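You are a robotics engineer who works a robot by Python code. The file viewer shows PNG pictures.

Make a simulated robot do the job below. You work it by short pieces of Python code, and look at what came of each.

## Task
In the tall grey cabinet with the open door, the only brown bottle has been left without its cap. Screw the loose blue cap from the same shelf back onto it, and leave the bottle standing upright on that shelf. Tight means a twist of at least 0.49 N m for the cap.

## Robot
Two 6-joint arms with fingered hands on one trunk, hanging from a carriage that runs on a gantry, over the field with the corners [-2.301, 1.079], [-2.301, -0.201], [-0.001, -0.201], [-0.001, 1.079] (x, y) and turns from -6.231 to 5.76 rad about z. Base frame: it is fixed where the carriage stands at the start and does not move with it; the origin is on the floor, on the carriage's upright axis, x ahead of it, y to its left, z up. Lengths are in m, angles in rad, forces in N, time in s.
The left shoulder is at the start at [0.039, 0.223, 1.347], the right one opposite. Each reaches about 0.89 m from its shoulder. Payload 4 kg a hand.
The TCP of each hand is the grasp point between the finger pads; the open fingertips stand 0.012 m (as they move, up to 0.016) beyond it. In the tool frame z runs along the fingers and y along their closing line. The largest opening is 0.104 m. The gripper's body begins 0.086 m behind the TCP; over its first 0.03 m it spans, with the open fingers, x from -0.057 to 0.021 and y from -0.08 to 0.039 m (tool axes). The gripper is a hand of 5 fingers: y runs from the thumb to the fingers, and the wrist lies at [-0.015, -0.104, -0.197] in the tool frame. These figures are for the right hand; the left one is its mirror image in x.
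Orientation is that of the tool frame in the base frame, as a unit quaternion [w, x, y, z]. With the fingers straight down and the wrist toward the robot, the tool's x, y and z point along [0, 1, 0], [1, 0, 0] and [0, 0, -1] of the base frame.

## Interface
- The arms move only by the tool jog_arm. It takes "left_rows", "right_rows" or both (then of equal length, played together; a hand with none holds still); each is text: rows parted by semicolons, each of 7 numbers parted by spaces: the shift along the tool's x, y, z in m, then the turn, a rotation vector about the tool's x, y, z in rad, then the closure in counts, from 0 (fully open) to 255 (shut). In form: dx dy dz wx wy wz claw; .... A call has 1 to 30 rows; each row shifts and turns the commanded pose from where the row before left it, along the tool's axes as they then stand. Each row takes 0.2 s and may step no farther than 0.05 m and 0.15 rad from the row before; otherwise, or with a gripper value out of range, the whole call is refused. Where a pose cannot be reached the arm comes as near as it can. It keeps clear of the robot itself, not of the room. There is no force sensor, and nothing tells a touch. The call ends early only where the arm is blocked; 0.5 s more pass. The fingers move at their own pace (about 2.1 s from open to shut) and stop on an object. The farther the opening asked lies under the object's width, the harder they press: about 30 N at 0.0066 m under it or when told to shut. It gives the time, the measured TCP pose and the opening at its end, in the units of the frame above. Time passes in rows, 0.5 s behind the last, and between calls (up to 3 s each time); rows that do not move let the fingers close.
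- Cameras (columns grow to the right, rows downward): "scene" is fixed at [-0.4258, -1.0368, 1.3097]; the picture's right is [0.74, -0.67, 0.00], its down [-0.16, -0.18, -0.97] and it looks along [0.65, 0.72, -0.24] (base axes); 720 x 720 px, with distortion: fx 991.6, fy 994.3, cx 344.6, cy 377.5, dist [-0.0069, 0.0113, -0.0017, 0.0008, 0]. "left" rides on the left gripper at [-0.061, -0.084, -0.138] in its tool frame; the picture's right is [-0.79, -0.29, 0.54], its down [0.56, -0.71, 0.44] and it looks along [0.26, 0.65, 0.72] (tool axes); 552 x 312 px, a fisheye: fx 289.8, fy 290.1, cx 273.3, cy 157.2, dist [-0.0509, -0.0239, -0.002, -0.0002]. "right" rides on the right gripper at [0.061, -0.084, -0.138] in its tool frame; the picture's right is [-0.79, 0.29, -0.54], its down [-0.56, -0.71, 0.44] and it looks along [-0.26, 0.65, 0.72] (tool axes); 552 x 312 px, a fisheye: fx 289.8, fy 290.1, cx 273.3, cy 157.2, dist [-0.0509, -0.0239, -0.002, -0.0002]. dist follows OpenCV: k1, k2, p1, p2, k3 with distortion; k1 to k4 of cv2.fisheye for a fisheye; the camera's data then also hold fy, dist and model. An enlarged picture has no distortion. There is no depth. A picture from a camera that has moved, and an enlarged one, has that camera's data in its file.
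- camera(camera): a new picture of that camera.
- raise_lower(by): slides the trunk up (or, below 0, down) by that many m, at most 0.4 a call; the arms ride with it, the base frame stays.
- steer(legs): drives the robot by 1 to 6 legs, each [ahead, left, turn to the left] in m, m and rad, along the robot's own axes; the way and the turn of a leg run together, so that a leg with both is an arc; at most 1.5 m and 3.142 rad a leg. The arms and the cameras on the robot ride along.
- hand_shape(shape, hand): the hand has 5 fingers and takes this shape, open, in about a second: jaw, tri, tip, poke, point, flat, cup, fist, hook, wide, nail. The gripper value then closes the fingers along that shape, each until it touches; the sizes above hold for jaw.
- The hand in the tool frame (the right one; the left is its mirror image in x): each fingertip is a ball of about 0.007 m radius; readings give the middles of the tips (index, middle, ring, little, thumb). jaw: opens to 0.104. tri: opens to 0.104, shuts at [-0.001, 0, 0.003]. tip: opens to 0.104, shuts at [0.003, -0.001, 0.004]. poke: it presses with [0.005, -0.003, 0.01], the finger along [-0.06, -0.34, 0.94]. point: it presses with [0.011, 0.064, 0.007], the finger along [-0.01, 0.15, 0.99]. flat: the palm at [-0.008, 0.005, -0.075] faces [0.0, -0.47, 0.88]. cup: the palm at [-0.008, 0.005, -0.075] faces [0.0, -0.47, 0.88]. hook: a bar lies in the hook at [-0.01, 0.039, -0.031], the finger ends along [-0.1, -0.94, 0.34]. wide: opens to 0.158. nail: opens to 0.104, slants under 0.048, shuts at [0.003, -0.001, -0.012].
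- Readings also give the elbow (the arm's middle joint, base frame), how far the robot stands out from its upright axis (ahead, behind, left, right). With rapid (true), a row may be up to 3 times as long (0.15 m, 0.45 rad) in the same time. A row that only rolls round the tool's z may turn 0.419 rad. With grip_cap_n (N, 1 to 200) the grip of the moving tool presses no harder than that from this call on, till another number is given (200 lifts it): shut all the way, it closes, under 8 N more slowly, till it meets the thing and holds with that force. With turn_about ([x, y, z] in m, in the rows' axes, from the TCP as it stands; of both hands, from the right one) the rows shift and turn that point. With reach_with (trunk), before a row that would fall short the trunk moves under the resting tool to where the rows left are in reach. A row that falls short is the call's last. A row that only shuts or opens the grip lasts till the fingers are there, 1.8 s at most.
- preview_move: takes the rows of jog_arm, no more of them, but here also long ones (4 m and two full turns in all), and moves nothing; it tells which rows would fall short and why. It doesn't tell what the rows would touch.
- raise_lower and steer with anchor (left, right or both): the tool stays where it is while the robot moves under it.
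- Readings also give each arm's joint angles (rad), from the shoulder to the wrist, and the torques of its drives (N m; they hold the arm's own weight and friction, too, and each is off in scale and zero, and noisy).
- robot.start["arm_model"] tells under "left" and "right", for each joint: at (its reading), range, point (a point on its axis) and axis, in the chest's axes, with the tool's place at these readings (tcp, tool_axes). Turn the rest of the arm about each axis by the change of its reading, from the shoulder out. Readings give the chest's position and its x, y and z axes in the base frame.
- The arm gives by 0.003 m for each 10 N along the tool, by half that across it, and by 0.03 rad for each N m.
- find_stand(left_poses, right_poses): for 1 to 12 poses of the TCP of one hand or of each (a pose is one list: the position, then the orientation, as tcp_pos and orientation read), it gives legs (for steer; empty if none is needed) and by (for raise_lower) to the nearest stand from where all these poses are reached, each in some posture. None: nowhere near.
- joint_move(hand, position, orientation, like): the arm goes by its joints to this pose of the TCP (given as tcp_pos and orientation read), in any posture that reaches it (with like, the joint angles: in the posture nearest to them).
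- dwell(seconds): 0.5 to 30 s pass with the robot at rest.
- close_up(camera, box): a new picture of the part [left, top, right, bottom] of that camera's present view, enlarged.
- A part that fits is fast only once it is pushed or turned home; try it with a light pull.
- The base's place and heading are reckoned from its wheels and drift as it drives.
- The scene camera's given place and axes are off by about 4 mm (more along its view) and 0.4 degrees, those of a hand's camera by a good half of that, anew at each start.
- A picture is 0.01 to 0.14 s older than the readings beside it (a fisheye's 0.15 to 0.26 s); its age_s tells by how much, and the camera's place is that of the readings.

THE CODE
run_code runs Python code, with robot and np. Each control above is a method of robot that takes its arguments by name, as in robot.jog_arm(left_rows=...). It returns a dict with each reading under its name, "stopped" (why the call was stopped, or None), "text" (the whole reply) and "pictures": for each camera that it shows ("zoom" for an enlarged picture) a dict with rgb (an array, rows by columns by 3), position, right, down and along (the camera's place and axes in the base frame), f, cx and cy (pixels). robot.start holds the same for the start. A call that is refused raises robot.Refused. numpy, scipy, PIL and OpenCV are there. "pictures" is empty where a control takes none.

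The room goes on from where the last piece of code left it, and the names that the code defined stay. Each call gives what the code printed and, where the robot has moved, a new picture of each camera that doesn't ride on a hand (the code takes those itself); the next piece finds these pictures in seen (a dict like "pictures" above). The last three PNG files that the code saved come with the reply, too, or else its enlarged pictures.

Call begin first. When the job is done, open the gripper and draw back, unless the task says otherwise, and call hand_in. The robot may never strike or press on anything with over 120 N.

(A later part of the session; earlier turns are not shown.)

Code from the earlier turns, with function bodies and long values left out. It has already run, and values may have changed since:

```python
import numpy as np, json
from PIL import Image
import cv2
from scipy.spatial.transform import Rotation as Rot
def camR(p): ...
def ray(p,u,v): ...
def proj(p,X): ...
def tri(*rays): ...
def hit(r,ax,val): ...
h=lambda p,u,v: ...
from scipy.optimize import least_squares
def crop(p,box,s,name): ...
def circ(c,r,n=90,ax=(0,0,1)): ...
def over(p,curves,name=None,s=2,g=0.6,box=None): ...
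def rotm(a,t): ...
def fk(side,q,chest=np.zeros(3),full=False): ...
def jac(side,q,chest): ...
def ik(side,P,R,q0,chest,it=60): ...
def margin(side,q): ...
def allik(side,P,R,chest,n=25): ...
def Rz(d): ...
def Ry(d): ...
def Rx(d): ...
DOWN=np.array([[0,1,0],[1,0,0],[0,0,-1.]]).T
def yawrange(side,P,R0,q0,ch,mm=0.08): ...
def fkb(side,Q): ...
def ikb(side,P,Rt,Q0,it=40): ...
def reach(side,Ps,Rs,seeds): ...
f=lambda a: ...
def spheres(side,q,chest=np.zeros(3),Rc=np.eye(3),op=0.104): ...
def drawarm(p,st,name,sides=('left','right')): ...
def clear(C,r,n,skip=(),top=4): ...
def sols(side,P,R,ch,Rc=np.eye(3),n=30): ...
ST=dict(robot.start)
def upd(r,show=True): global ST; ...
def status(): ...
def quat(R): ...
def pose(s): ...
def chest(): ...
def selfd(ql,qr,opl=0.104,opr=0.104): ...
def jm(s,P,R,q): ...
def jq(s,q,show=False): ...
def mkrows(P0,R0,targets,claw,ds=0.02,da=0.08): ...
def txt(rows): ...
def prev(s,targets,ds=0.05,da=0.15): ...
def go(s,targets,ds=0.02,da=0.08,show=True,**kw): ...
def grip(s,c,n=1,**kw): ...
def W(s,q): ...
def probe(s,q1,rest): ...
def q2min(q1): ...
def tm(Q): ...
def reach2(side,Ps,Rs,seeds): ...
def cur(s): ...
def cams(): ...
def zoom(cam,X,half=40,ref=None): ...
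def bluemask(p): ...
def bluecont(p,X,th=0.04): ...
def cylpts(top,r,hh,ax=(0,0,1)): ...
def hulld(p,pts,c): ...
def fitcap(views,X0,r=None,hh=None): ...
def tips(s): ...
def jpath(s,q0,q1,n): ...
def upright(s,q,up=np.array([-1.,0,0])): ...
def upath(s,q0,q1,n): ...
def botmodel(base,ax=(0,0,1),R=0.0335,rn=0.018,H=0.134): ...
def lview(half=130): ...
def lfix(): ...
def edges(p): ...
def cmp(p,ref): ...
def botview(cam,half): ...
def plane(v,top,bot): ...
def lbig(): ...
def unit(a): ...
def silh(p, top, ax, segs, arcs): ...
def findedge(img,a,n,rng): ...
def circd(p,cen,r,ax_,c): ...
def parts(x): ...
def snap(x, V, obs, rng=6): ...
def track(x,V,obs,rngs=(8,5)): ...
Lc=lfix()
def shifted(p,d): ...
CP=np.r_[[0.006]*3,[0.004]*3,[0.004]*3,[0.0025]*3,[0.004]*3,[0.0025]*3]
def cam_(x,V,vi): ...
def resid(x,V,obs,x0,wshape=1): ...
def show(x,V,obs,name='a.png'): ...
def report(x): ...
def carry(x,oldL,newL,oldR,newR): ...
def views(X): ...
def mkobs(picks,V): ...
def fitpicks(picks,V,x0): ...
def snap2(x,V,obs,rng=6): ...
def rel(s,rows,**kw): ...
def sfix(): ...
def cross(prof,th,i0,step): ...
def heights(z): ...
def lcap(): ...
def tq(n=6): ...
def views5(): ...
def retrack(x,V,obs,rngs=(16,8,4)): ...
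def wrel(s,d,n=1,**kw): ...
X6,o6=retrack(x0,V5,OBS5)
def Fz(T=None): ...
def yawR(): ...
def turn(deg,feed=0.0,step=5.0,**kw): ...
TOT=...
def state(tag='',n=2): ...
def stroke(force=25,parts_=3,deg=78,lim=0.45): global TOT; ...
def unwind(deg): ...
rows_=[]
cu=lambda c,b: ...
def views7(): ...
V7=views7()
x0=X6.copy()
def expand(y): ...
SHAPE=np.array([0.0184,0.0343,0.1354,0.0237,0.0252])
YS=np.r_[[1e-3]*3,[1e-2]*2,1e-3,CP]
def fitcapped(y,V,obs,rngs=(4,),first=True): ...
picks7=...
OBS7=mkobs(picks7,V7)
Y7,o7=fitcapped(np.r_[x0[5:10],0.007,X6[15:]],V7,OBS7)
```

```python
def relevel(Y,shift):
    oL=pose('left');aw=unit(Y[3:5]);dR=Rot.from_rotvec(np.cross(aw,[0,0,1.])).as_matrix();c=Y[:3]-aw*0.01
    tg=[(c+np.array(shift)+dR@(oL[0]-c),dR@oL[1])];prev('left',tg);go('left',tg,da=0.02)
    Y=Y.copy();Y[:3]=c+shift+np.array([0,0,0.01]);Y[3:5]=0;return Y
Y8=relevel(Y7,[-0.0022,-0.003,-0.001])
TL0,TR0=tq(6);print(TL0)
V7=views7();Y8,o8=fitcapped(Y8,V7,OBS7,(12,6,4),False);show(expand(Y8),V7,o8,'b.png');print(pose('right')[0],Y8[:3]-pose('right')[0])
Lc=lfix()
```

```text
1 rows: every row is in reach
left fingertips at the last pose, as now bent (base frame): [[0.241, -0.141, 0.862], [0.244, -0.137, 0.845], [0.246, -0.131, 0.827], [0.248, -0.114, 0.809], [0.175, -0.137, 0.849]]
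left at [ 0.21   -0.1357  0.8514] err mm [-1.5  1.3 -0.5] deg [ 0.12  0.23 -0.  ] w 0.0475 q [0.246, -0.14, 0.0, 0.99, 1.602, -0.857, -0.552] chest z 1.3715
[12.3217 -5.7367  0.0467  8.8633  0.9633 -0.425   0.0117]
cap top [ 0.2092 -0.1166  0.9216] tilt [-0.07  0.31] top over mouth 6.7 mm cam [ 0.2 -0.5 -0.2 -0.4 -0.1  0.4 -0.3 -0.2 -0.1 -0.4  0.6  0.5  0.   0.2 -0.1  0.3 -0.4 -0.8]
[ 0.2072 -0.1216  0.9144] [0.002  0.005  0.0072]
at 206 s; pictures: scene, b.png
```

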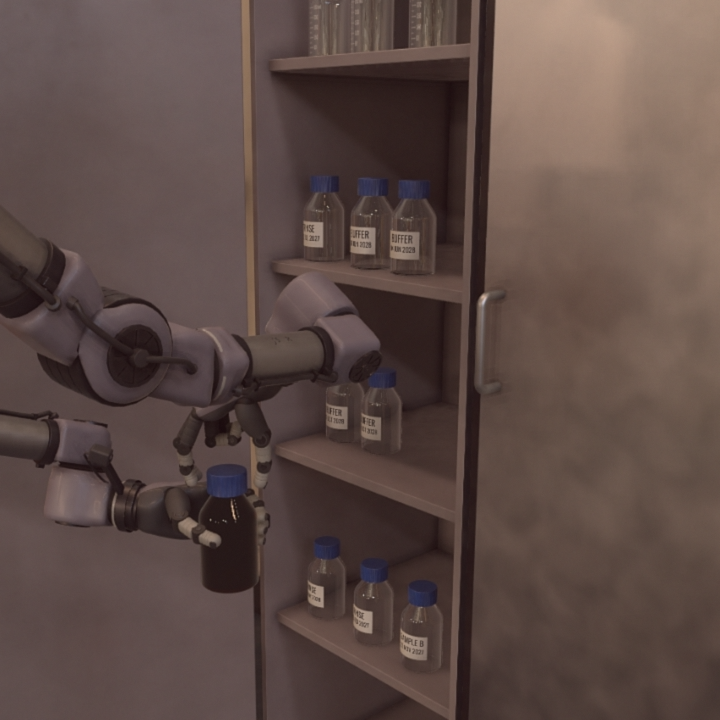

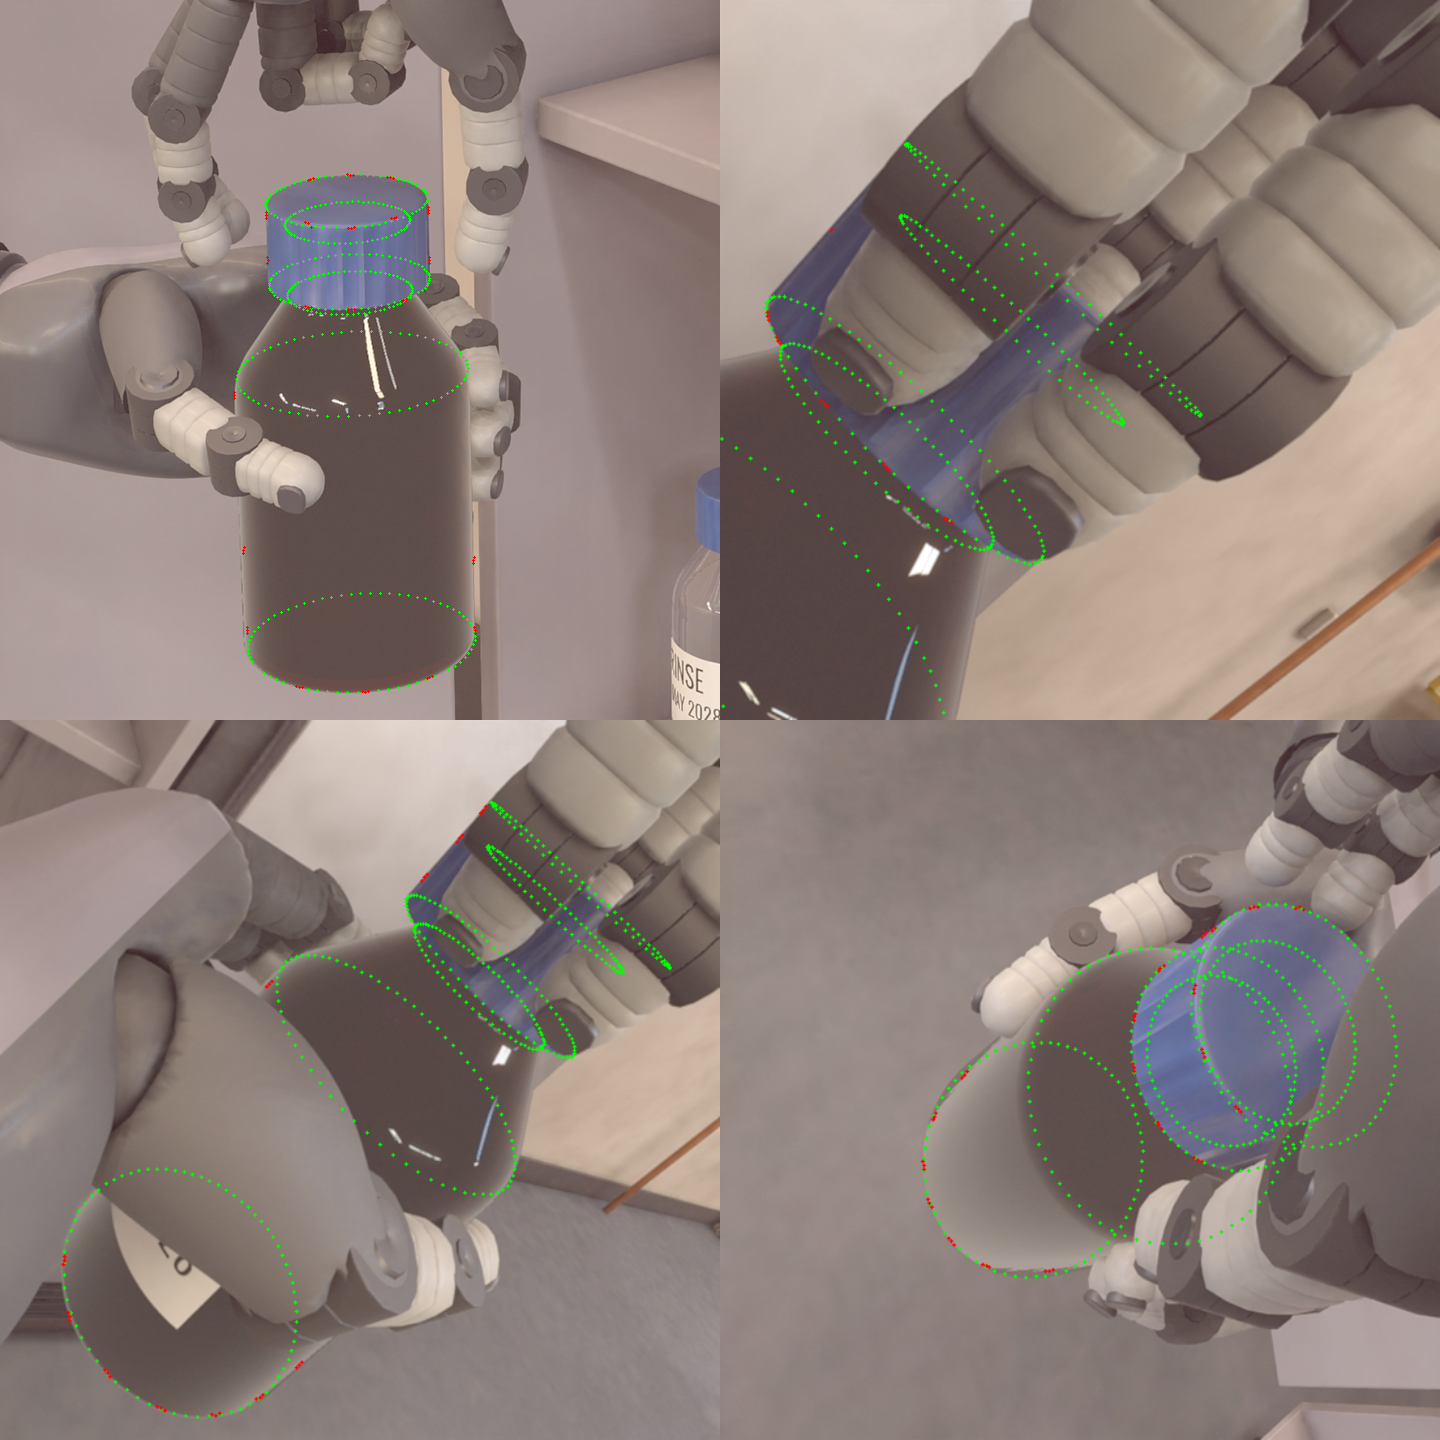

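```python
def lab(): return cu('left',[140,202,250,312])
def labshift(a,b):
    f_=lambda p:cv2.GaussianBlur(cv2.cvtColor(p['rgb'],cv2.COLOR_RGB2GRAY),(0,0),1.5)
    A,B=f_(a),f_(b);m=((A>0.75*A.max())*255).astype('uint8');m=cv2.dilate(m,np.ones((15,15),'uint8'))
    pts=cv2.goodFeaturesToTrack(A,12,0.1,8,mask=m);p2,st,_=cv2.calcOpticalFlowPyrLK(A,B,pts,None,winSize=(31,31));return np.median((p2-pts)[:,0],0).round(1)
def stroke(force=30,parts_=6,deg=78,lim=0.4,feed=0.0008):
    global TOT,LAB0
    grip('right',140,2,grip_cap_n=force);grip('right',255,3)
    ims=[];z=state('gripped');ims.append(over(z,[],s=1)[:480,180:540]);done=0;LAB0=lab()
    for i in range(parts_):
        turn(deg/parts_,feed/parts_);TOT+=deg/parts_;done+=deg/parts_
        T=tq(2);F=Fz(T[0]);print('  total %.0f yaw %.1f'%(TOT,yawR()),'F,Tz',F.round(2),'Rtq',T[1][3:].round(2),'w',ST['right_gripper_width'],ST['left_gripper_width'],'label',labshift(LAB0,lab()))
        ims.append(over(sfix(),[],s=1)[:480,180:540])
        if np.abs(F[:3]).max()>12 or abs(F[3])>lim: print('  resistance');return ims,done,True
    return ims,done,False
def sheet(ims,name='a.png'):
    ims=ims+[np.zeros_like(ims[0])]*(-len(ims)%4);Image.fromarray(np.vstack([np.hstack(ims[i:i+4]) for i in range(0,len(ims),4)])).save(name)
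wrel('right',[0.0005,0.0022,-0.0012])
ims,done,res=stroke();sheet(ims)
Image.fromarray(np.hstack([cmp(lab(),LAB0),cmp(lfix(),Lc)])).save('b.png')
```

```text
right w 0.0468 [[0.0081, 0.0315, 0.0038], [-0.0106, 0.0304, 0.0042], [-0.0258, -0.007, -0.0551], [-0.0419, -0.0098, -0.062], [0.0, -0.032, 0.0037]]
right w 0.0329 [[0.008, 0.025, 0.0045], [-0.0098, 0.0274, 0.0037], [-0.0254, -0.0069, -0.0604], [-0.0421, -0.0091, -0.0661], [0.0001, -0.0257, 0.0033]]
gripped rim depth 18.90 top depth 19.24 bottle 0.78 F,Tz [ 1.13  0.62  0.52 -0.14] R [ 0.2094 -0.1193  0.9126] w 0.033 0.0476
  total 247 yaw 115.5 F,Tz [ 1.9  -0.19  0.02 -0.19] Rtq [ 5.7   1.25 -0.04 -0.  ] w 0.0328 0.0476 label [ 0.7 -0.4]
  total 260 yaw 102.7 F,Tz [ 1.59 -0.37  0.84 -0.18] Rtq [ 5.76  1.32 -0.18  0.07] w 0.0325 0.0476 label [-2.9 -2. ]
  total 273 yaw 89.9 F,Tz [ 1.48 -1.55  1.01 -0.1 ] Rtq [ 6.07  1.02 -0.35  0.02] w 0.0325 0.0474 label [-4.  -3.6]
  total 286 yaw 76.4 F,Tz [ 0.8  -2.46  2.75  0.  ] Rtq [ 6.6   1.16 -0.54  0.01] w 0.0322 0.0473 label [-1.4 -2.6]
  total 299 yaw 63.7 F,Tz [ 2.49 -3.73  2.4  -0.25] Rtq [ 6.85  1.02 -0.72  0.01] w 0.0329 0.0473 label [-2.3 -3.1]
  total 312 yaw 50.6 F,Tz [ 2.82 -4.49  2.64 -0.18] Rtq [ 6.74  0.84 -1.09 -0.02] w 0.0326 0.0476 label [-2.5 -3.3]
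at 224 s; pictures: scene, a.png, b.png
```

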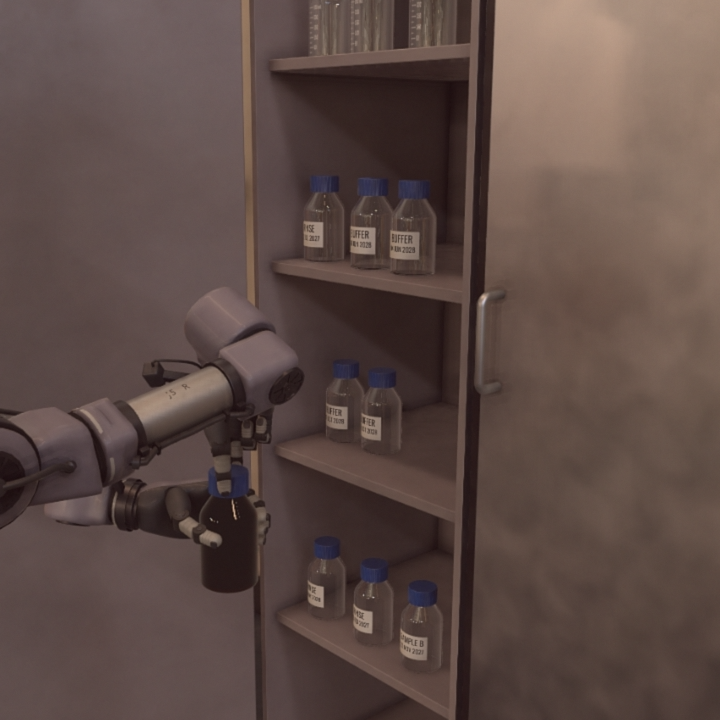

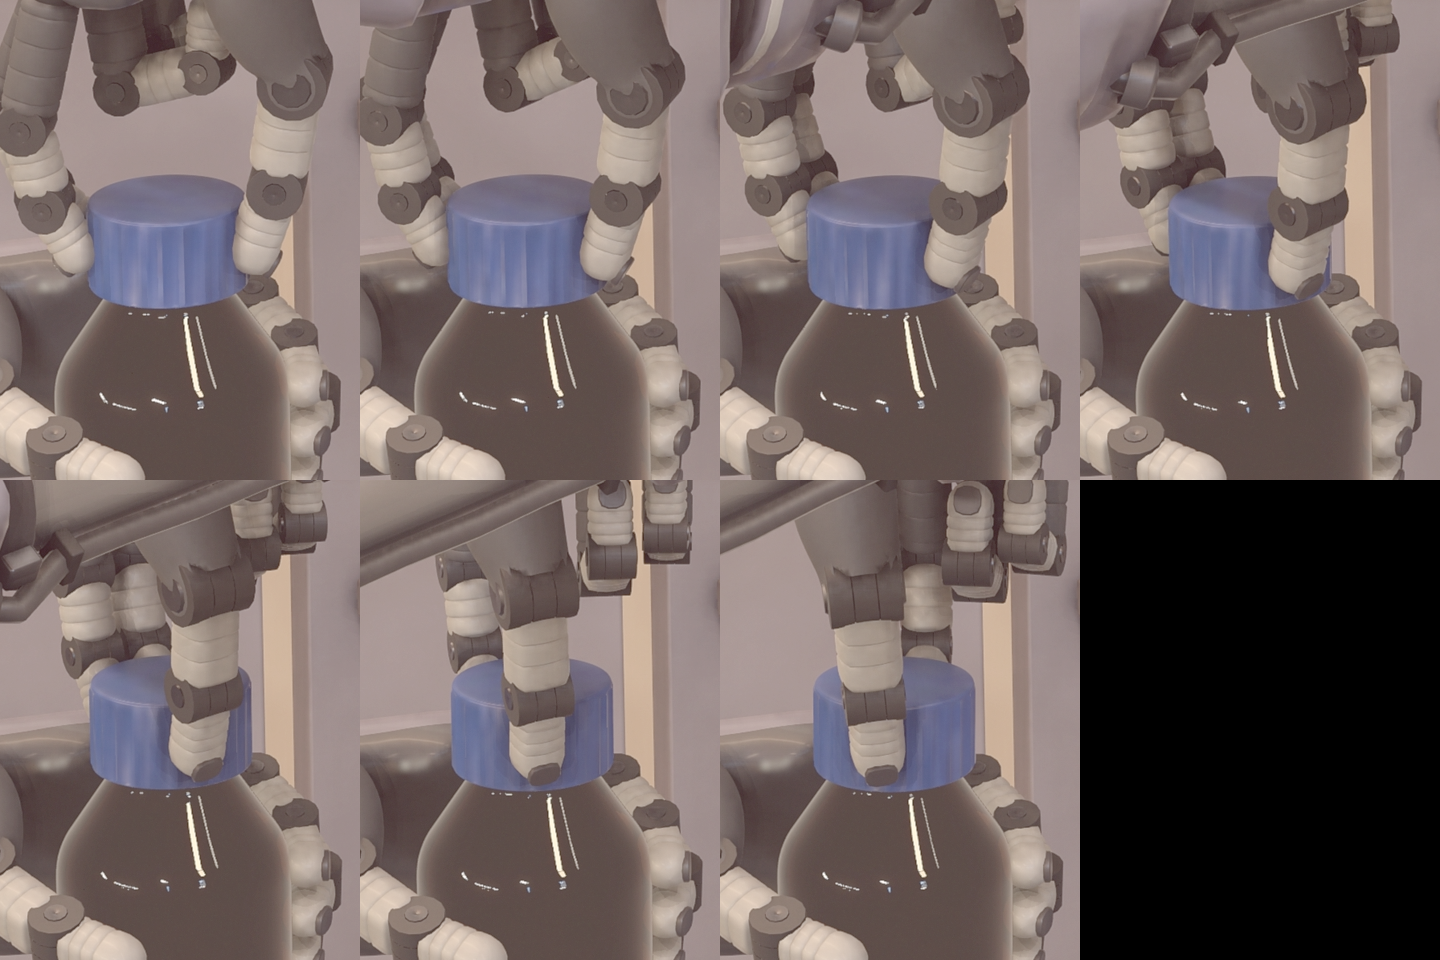

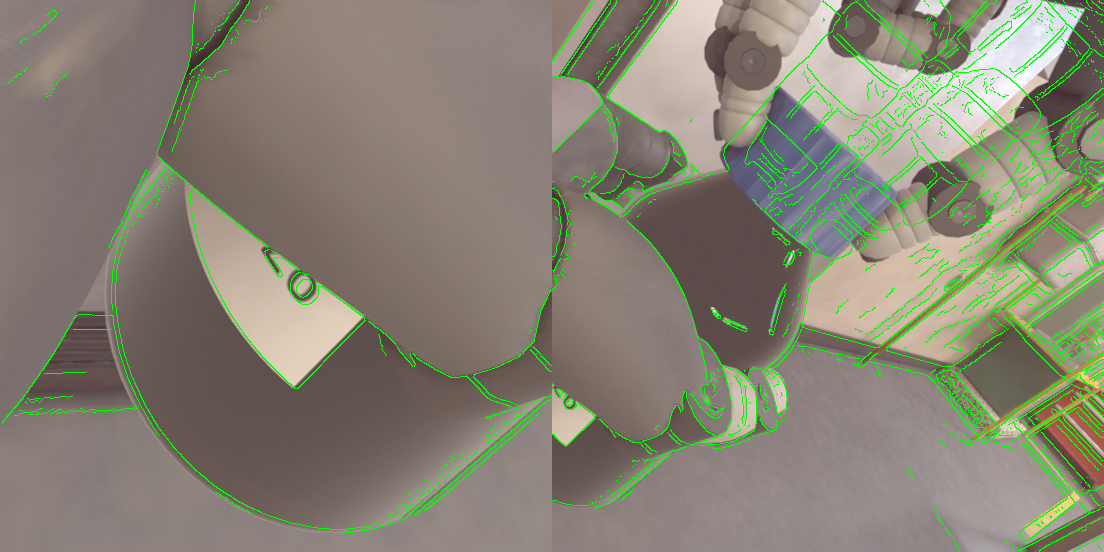

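```python
TA=[-0.0017,0.0005,0]
def turn(deg,feed=0.0,step=5.0,about=True):
    n=max(1,int(np.ceil(abs(deg)/step)));kw={'turn_about':TA} if about else {}
    return rel('right',[[0,0,feed/n,0,0,np.radians(deg)/n]]*n+[[0]*6],**kw)
def unwind(deg,about=True):
    grip('right',95,2);turn(-deg,step=8,about=about);return state('back yaw %.1f'%yawR())
unwind(78,False)
V7=views7();Y8,o8=fitcapped(Y8,V7,OBS7,(10,6,4),False);print(Y8[:3]-pose('right')[0])
ims,done,res=stroke(feed=0.0011);sheet(ims)
Image.fromarray(np.hstack([cmp(lab(),LAB0),cmp(lfix(),Lc)])).save('b.png')
```

```text
right w 0.0639 [[0.0084, 0.0391, 0.0041], [-0.0102, 0.0404, 0.004], [-0.0254, -0.0073, -0.0568], [-0.0427, -0.0084, -0.0608], [-0.0006, -0.0407, 0.0032]]
back yaw 128.5 rim depth 18.92 top depth 20.19 bottle 0.91 F,Tz [-0.16  0.12  0.03  0.01] R [ 0.2085 -0.1202  0.9138] w 0.0639 0.0477
cap top [ 0.2104 -0.1155  0.9225] tilt [0.82 1.58] top over mouth 5.8 mm cam [ 0.4 -0.4  0.8 -0.1  0.1  0.1  0.9  0.9 -6.7 -0.9  0.7  0.6  1.   0.5  0.3  0.5 -0.8 -1.8]
[0.0019 0.0047 0.0087]
right w 0.0481 [[0.0084, 0.0294, 0.0037], [-0.0097, 0.0314, 0.0034], [-0.0254, -0.0073, -0.0568], [-0.0427, -0.0084, -0.0608], [-0.0002, -0.0316, 0.0028]]
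right w 0.0361 [[0.0076, 0.0258, 0.0042], [-0.011, 0.0294, 0.0035], [-0.0258, -0.0071, -0.061], [-0.0422, -0.0087, -0.0668], [0.0007, -0.0255, 0.0021]]
gripped rim depth 18.78 top depth 20.49 bottle 0.75 F,Tz [-0.81 -0.14  0.77  0.12] R [ 0.2085 -0.1202  0.9135] w 0.0367 0.0474
  total 325 yaw 115.5 F,Tz [-0.47 -0.96  0.5   0.06] Rtq [5.3  0.98 0.2  0.12] w 0.0343 0.0468 label [-1.   2.8]
  total 338 yaw 102.9 F,Tz [ 0.58 -2.95  0.35  0.05] Rtq [5.74 0.94 0.03 0.02] w 0.0357 0.0467 label [-1.4  3.4]
  total 351 yaw 89.7 F,Tz [ 0.73 -2.98 -0.17 -0.07] Rtq [ 5.58  0.75 -0.15  0.06] w 0.0346 0.0467 label [-3.   2.2]
  total 364 yaw 76.6 F,Tz [ 0.93 -4.16  0.4   0.05] Rtq [ 5.88  0.74 -0.41  0.02] w 0.0348 0.0467 label [-3.9  1. ]
  total 377 yaw 63.8 F,Tz [ 1.08 -4.54  0.16 -0.04] Rtq [ 6.18  0.61 -0.53 -0.  ] w 0.0348 0.0465 label [-5.4 -0.3]
  total 390 yaw 50.6 F,Tz [ 1.4  -5.04 -0.14 -0.07] Rtq [ 6.06  0.48 -0.66 -0.06] w 0.0348 0.0461 label [-6.4 -1. ]
at 248 s; pictures: scene, a.png, b.png
```

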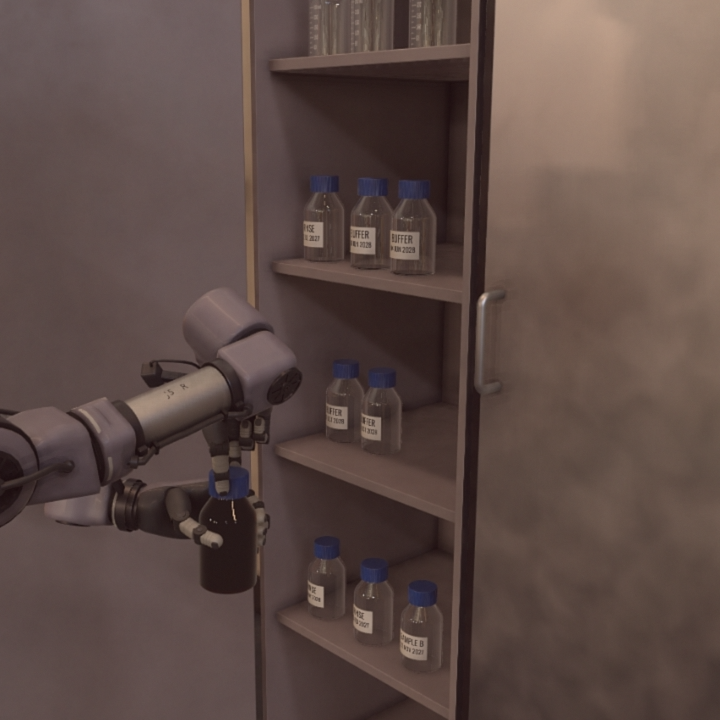

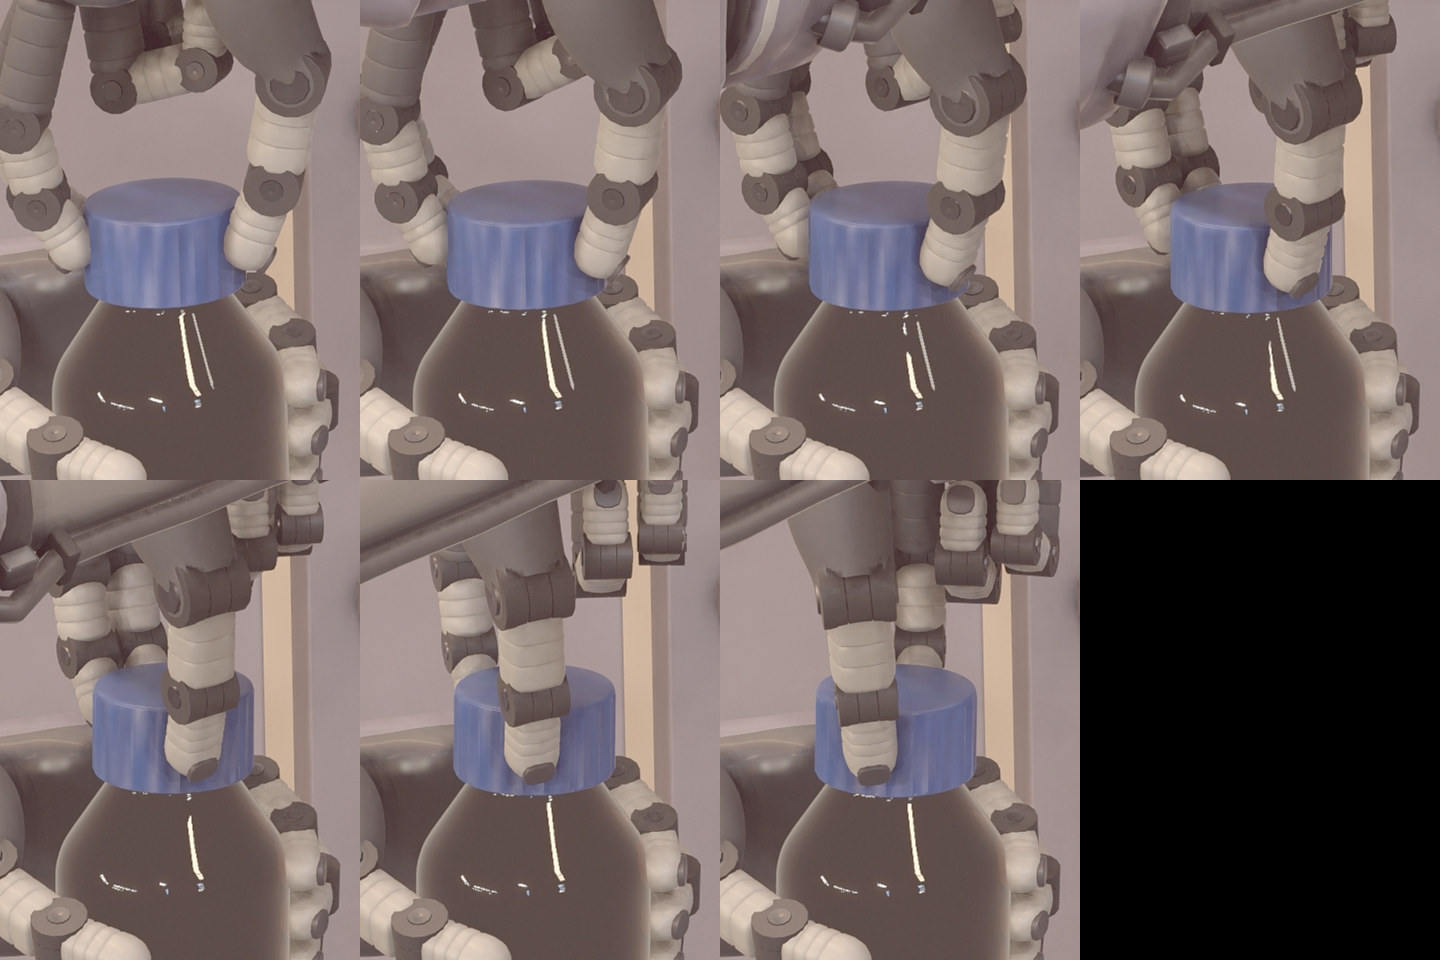

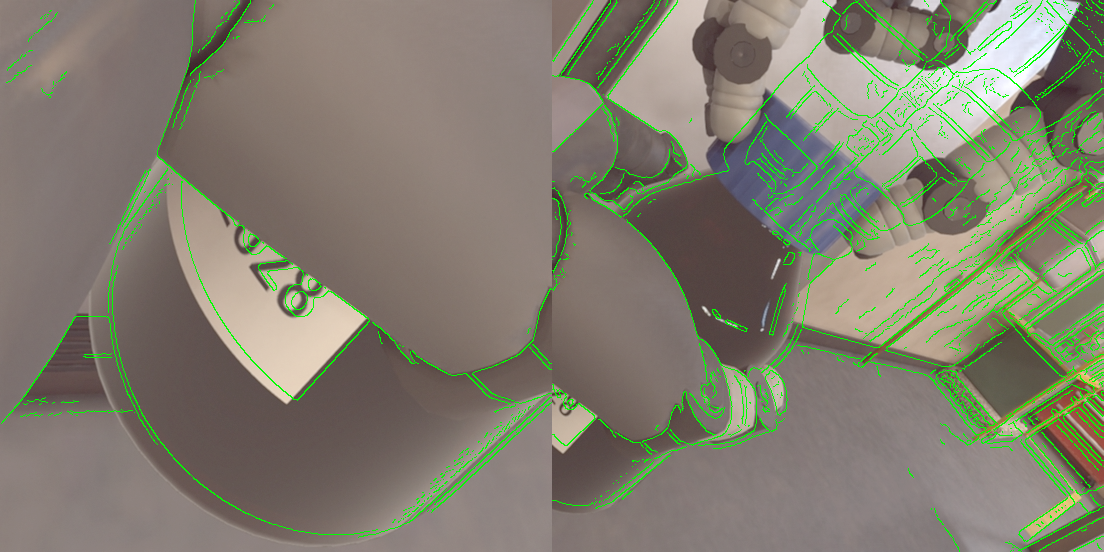

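```python
unwind(78)
picks9=[(0,'cap',[(267,225),(268,265),(429,215),(430,262),(350,178),(310,181),(390,179),(350,310),(310,306),(400,303)]),
(0,'body',[(235,395),(243,550),(246,630),(474,560),(476,630),(365,692),(300,686),(430,679)]),
(1,'capbot',[(50,320),(58,340),(165,465),(228,518)]),
(2,'body',[(63,540),(72,595),(108,652),(160,689),(215,695),(260,678),(300,646),(270,266)]),
(3,'cap',[(440,250),(416,295),(413,345),(438,402),(475,438),(535,187),(490,212)]),
(3,'captop',[(477,270),(483,330),(515,385)]),
(3,'body',[(203,445),(213,495),(235,528),(270,548),(215,395),(245,355)])]
V7=views7();OBS9=mkobs(picks9,V7);Y9=np.r_[Y8[:3]+[0.001,0.003,-0.001],np.radians([1.5,2.5]),0.005,Y7[6:]]
Y9,o9=fitcapped(Y9,V7,OBS9,(14,8,4),False);print(Y9[:3]-pose('right')[0]);show(expand(Y9),V7,o9)
Pl,Rl=pose('left');print('axis in tool',Rl.T@unit(Y9[3:5]),'cap top in tool',Rl.T@(Y9[:3]-Pl),ST['left_fingertips'])
```

```text
right w 0.0652 [[0.0081, 0.0401, 0.0043], [-0.0104, 0.0393, 0.004], [-0.0258, -0.0079, -0.0563], [-0.0412, -0.0105, -0.0621], [-0.0003, -0.0404, 0.0035]]
back yaw 128.6 rim depth 17.95 top depth 25.21 bottle 1.49 F,Tz [-0.08  0.01  0.07  0.01] R [ 0.2088 -0.1189  0.9106] w 0.0652 0.0462
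cap top [ 0.2148 -0.1109  0.923 ] tilt [3.41 3.73] top over mouth 4.8 mm cam [ 1.  -0.4  0.4 -0.2  0.1 -0.1  0.1  0.1  0.2  0.6 -0.   1.4  0.2 -0.5  0.4  0.5 -0.3  0.9]
[0.006  0.008  0.0124]
axis in tool [-0.9557  0.1595 -0.2475] cap top in tool [-0.0645  0.011  -0.0377] [[-0.0081, 0.0288, 0.0028], [0.0099, 0.0312, 0.0031], [0.0295, 0.0346, -0.0007], [0.0506, 0.0332, -0.0126], [-0.0011, -0.0302, 0.0026]]
at 254 s; pictures: scene, a.png
```

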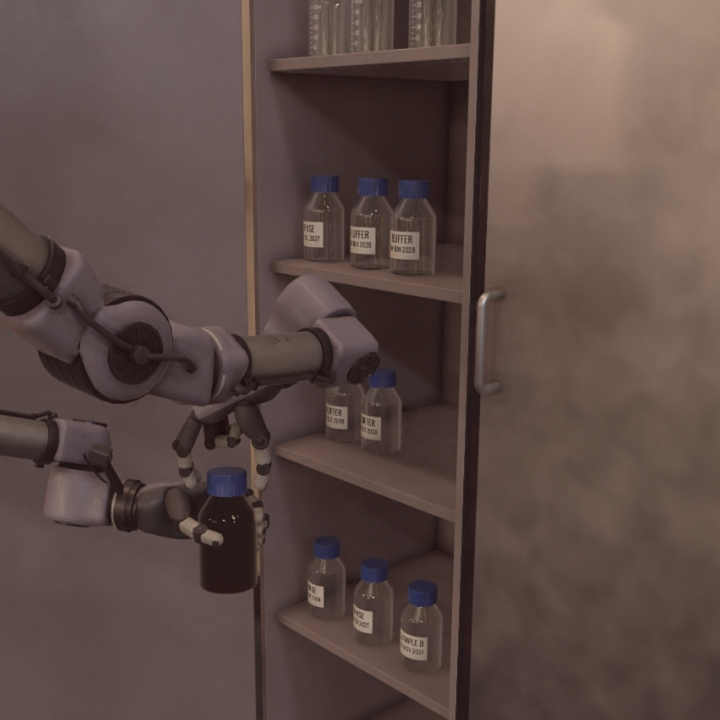

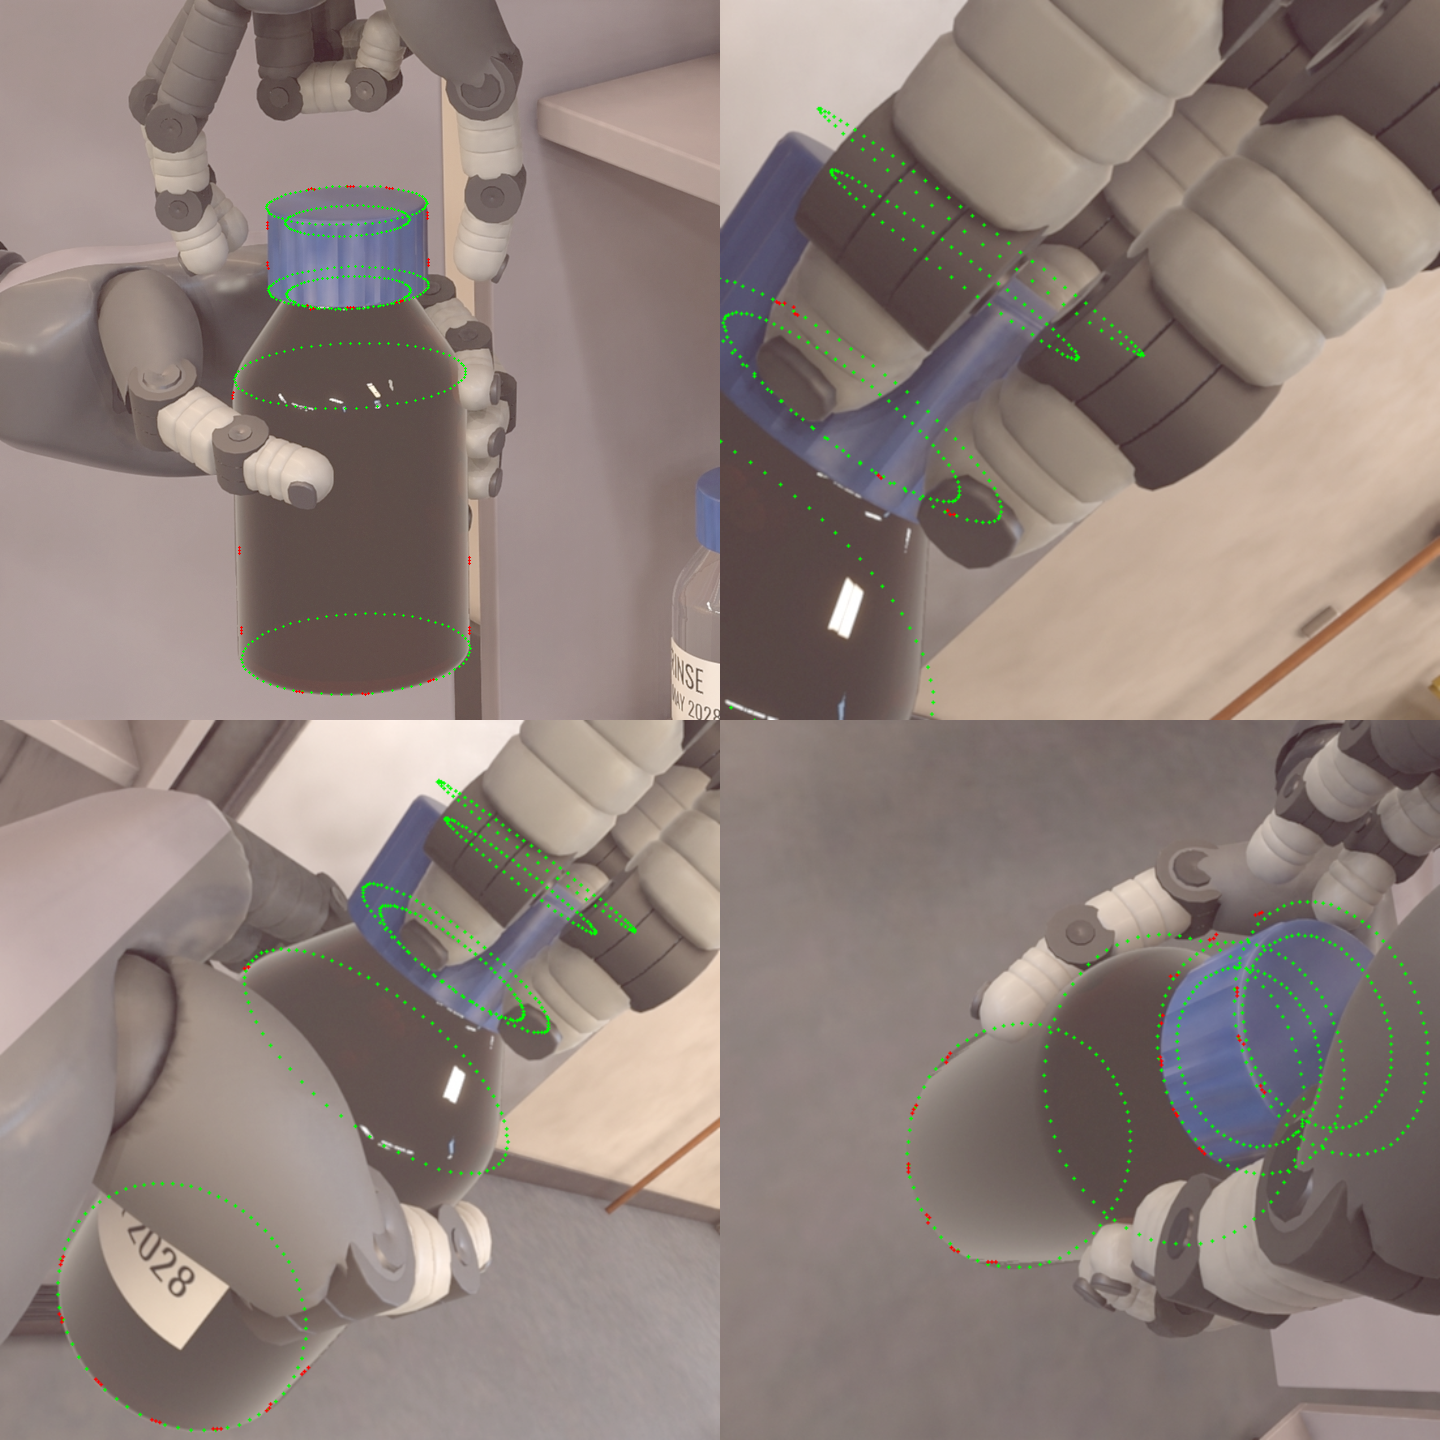

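```python
picks9=[(0,'cap',[(267,225),(268,265),(428,215),(428,262),(350,186),(310,189),(390,188),(350,309),(310,307),(400,302)]),
(0,'body',[(233,395),(237,550),(240,630),(469,560),(470,630),(365,694),(300,691),(430,681)]),
(1,'cap',[(15,212),(40,172),(62,140)]),
(1,'capbot',[(10,405),(60,445),(110,475),(160,503)]),
(2,'cap',[(358,165),(385,122),(412,85)]),
(2,'capbot',[(350,205),(375,237),(420,270),(470,300)]),
(2,'body',[(59,560),(64,605),(98,662),(155,701),(215,709),(265,692),(305,650),(246,245)]),
(3,'cap',[(490,243),(455,280),(441,325),(445,370),(465,415),(490,438),(545,209),(590,199)]),
(3,'captop',[(522,245),(517,290),(528,340),(548,375)]),
(3,'body',[(187,445),(200,492),(235,530),(270,543),(194,390),(228,338)])]
OBS9=mkobs(picks9,V7);Y9,o9=fitcapped(Y9,V7,OBS9);print(Y9[:3]-pose('right')[0]);show(expand(Y9),V7,o9)
Pl,Rl=pose('left');print('axis in tool',Rl.T@unit(Y9[3:5]),'cap top in tool',Rl.T@(Y9[:3]-Pl))
```

```text
cap top [ 0.2163 -0.109   0.9175] tilt [4.06 4.67] top over mouth 4.5 mm cam [ 0.1 -0.4  0.1 -0.3 -0.2  1.2 -0.1 -0.  -0.1 -0.1  0.3  0.7  0.1  0.3 -0.2 -0.  -0.6 -0.2]
[0.0075 0.0099 0.0069]
axis in tool [-0.9497  0.1702 -0.2629] cap top in tool [-0.0587  0.012  -0.0385]
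at 254 s; pictures: a.png
```

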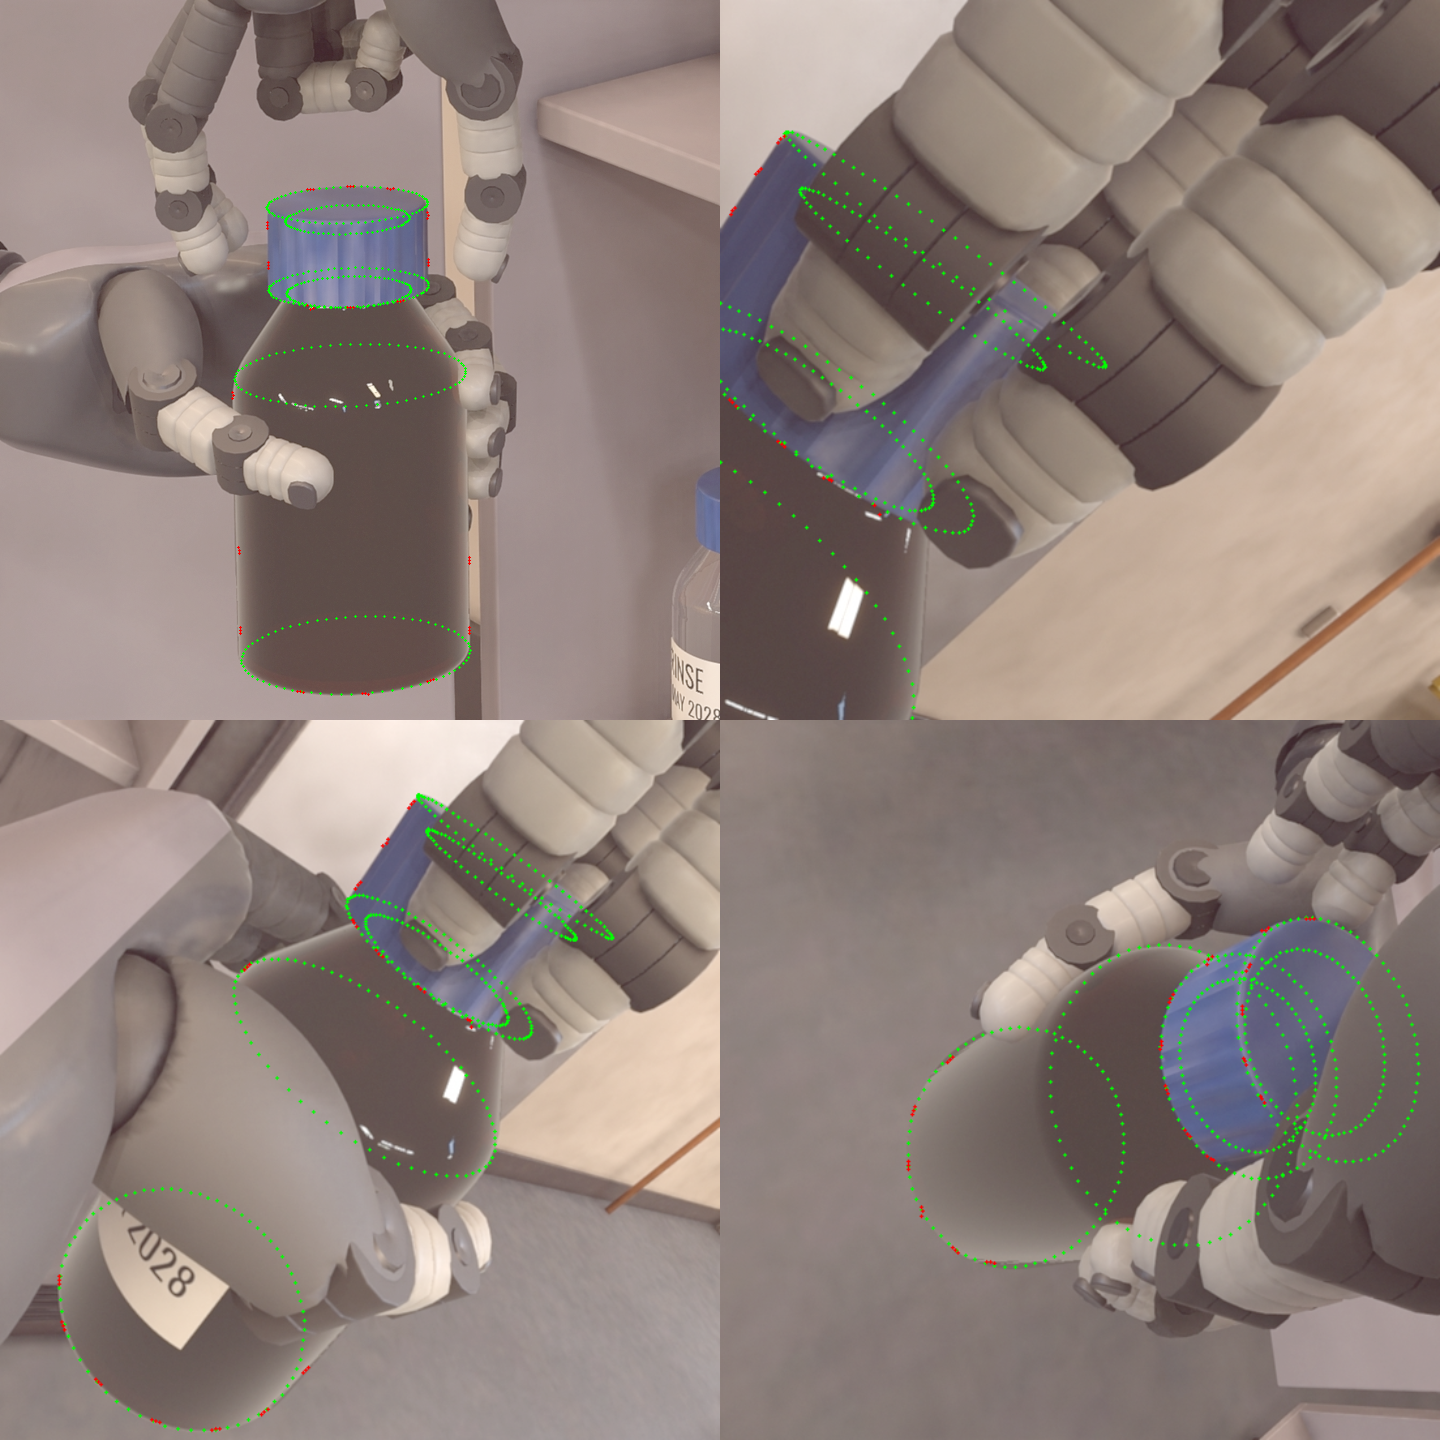

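```python
aw=unit(Y9[3:5]);dR=Rot.from_rotvec(np.cross([0,0,1.],aw)).as_matrix()
Pt=Y9[:3]-0.0085*aw-np.array([0.001,0.002,0])
tg=[(Pt,dR@Rz(118)@DOWN)];prev('right',tg);go('right',tg,ds=0.005,da=0.05)
za=cu('right',[130,122,320,312])
grip('right',140,2,grip_cap_n=30);grip('right',255,3)
X6[:3]=Y9[:3]
z1=state('gripped')
for i in range(3):
    wrel('right',aw*0.0015);z2=state('pull')
    if Fz()[2]>4: break
Image.fromarray(np.hstack([over(z1,[],s=1),over(z2,[],s=1)])).save('a.png')
Image.fromarray(np.hstack([over(za,[],s=1),over(cu('right',[130,122,320,312]),[],s=1)])).save('b.png')
```

```text
2 rows: every row is in reach
right fingertips at the last pose, as now bent (base frame): [[0.188, -0.081, 0.905], [0.205, -0.072, 0.903], [0.245, -0.102, 0.963], [0.261, -0.096, 0.967], [0.234, -0.148, 0.908]]
right at [ 0.2149 -0.1113  0.9081] err mm [ 0.2  0.4 -1. ] deg [0.12 0.39 0.14] w 0.0652 q [0.747, -0.105, 0.0, 0.702, -2.69, 1.777, 1.227] chest z 1.3715
right w 0.0465 [[0.0083, 0.0308, 0.0034], [-0.0099, 0.0304, 0.0037], [-0.0266, -0.0073, -0.0547], [-0.0412, -0.0105, -0.0621], [0.0003, -0.0321, 0.0031]]
right w 0.0341 [[0.0086, 0.0249, 0.0036], [-0.0092, 0.0265, 0.0044], [-0.0264, -0.0057, -0.0635], [-0.0417, -0.0098, -0.0691], [-0.001, -0.0265, 0.0027]]
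gripped rim depth 17.74 top depth 22.98 bottle 1.55 F,Tz [-0.13 -0.41  1.12  0.09] R [ 0.2149 -0.1113  0.9079] w 0.034 0.0458
pull rim depth 17.83 top depth 22.65 bottle 1.00 F,Tz [ 0.39 -0.86  3.   -0.09] R [ 0.2137 -0.1107  0.9088] w 0.033 0.0458
pull rim depth 17.96 top depth 23.14 bottle 0.35 F,Tz [ 1.84 -1.04  4.25 -0.35] R [ 0.2135 -0.1119  0.9102] w 0.033 0.0458
at 263 s; pictures: scene, a.png, b.png
```

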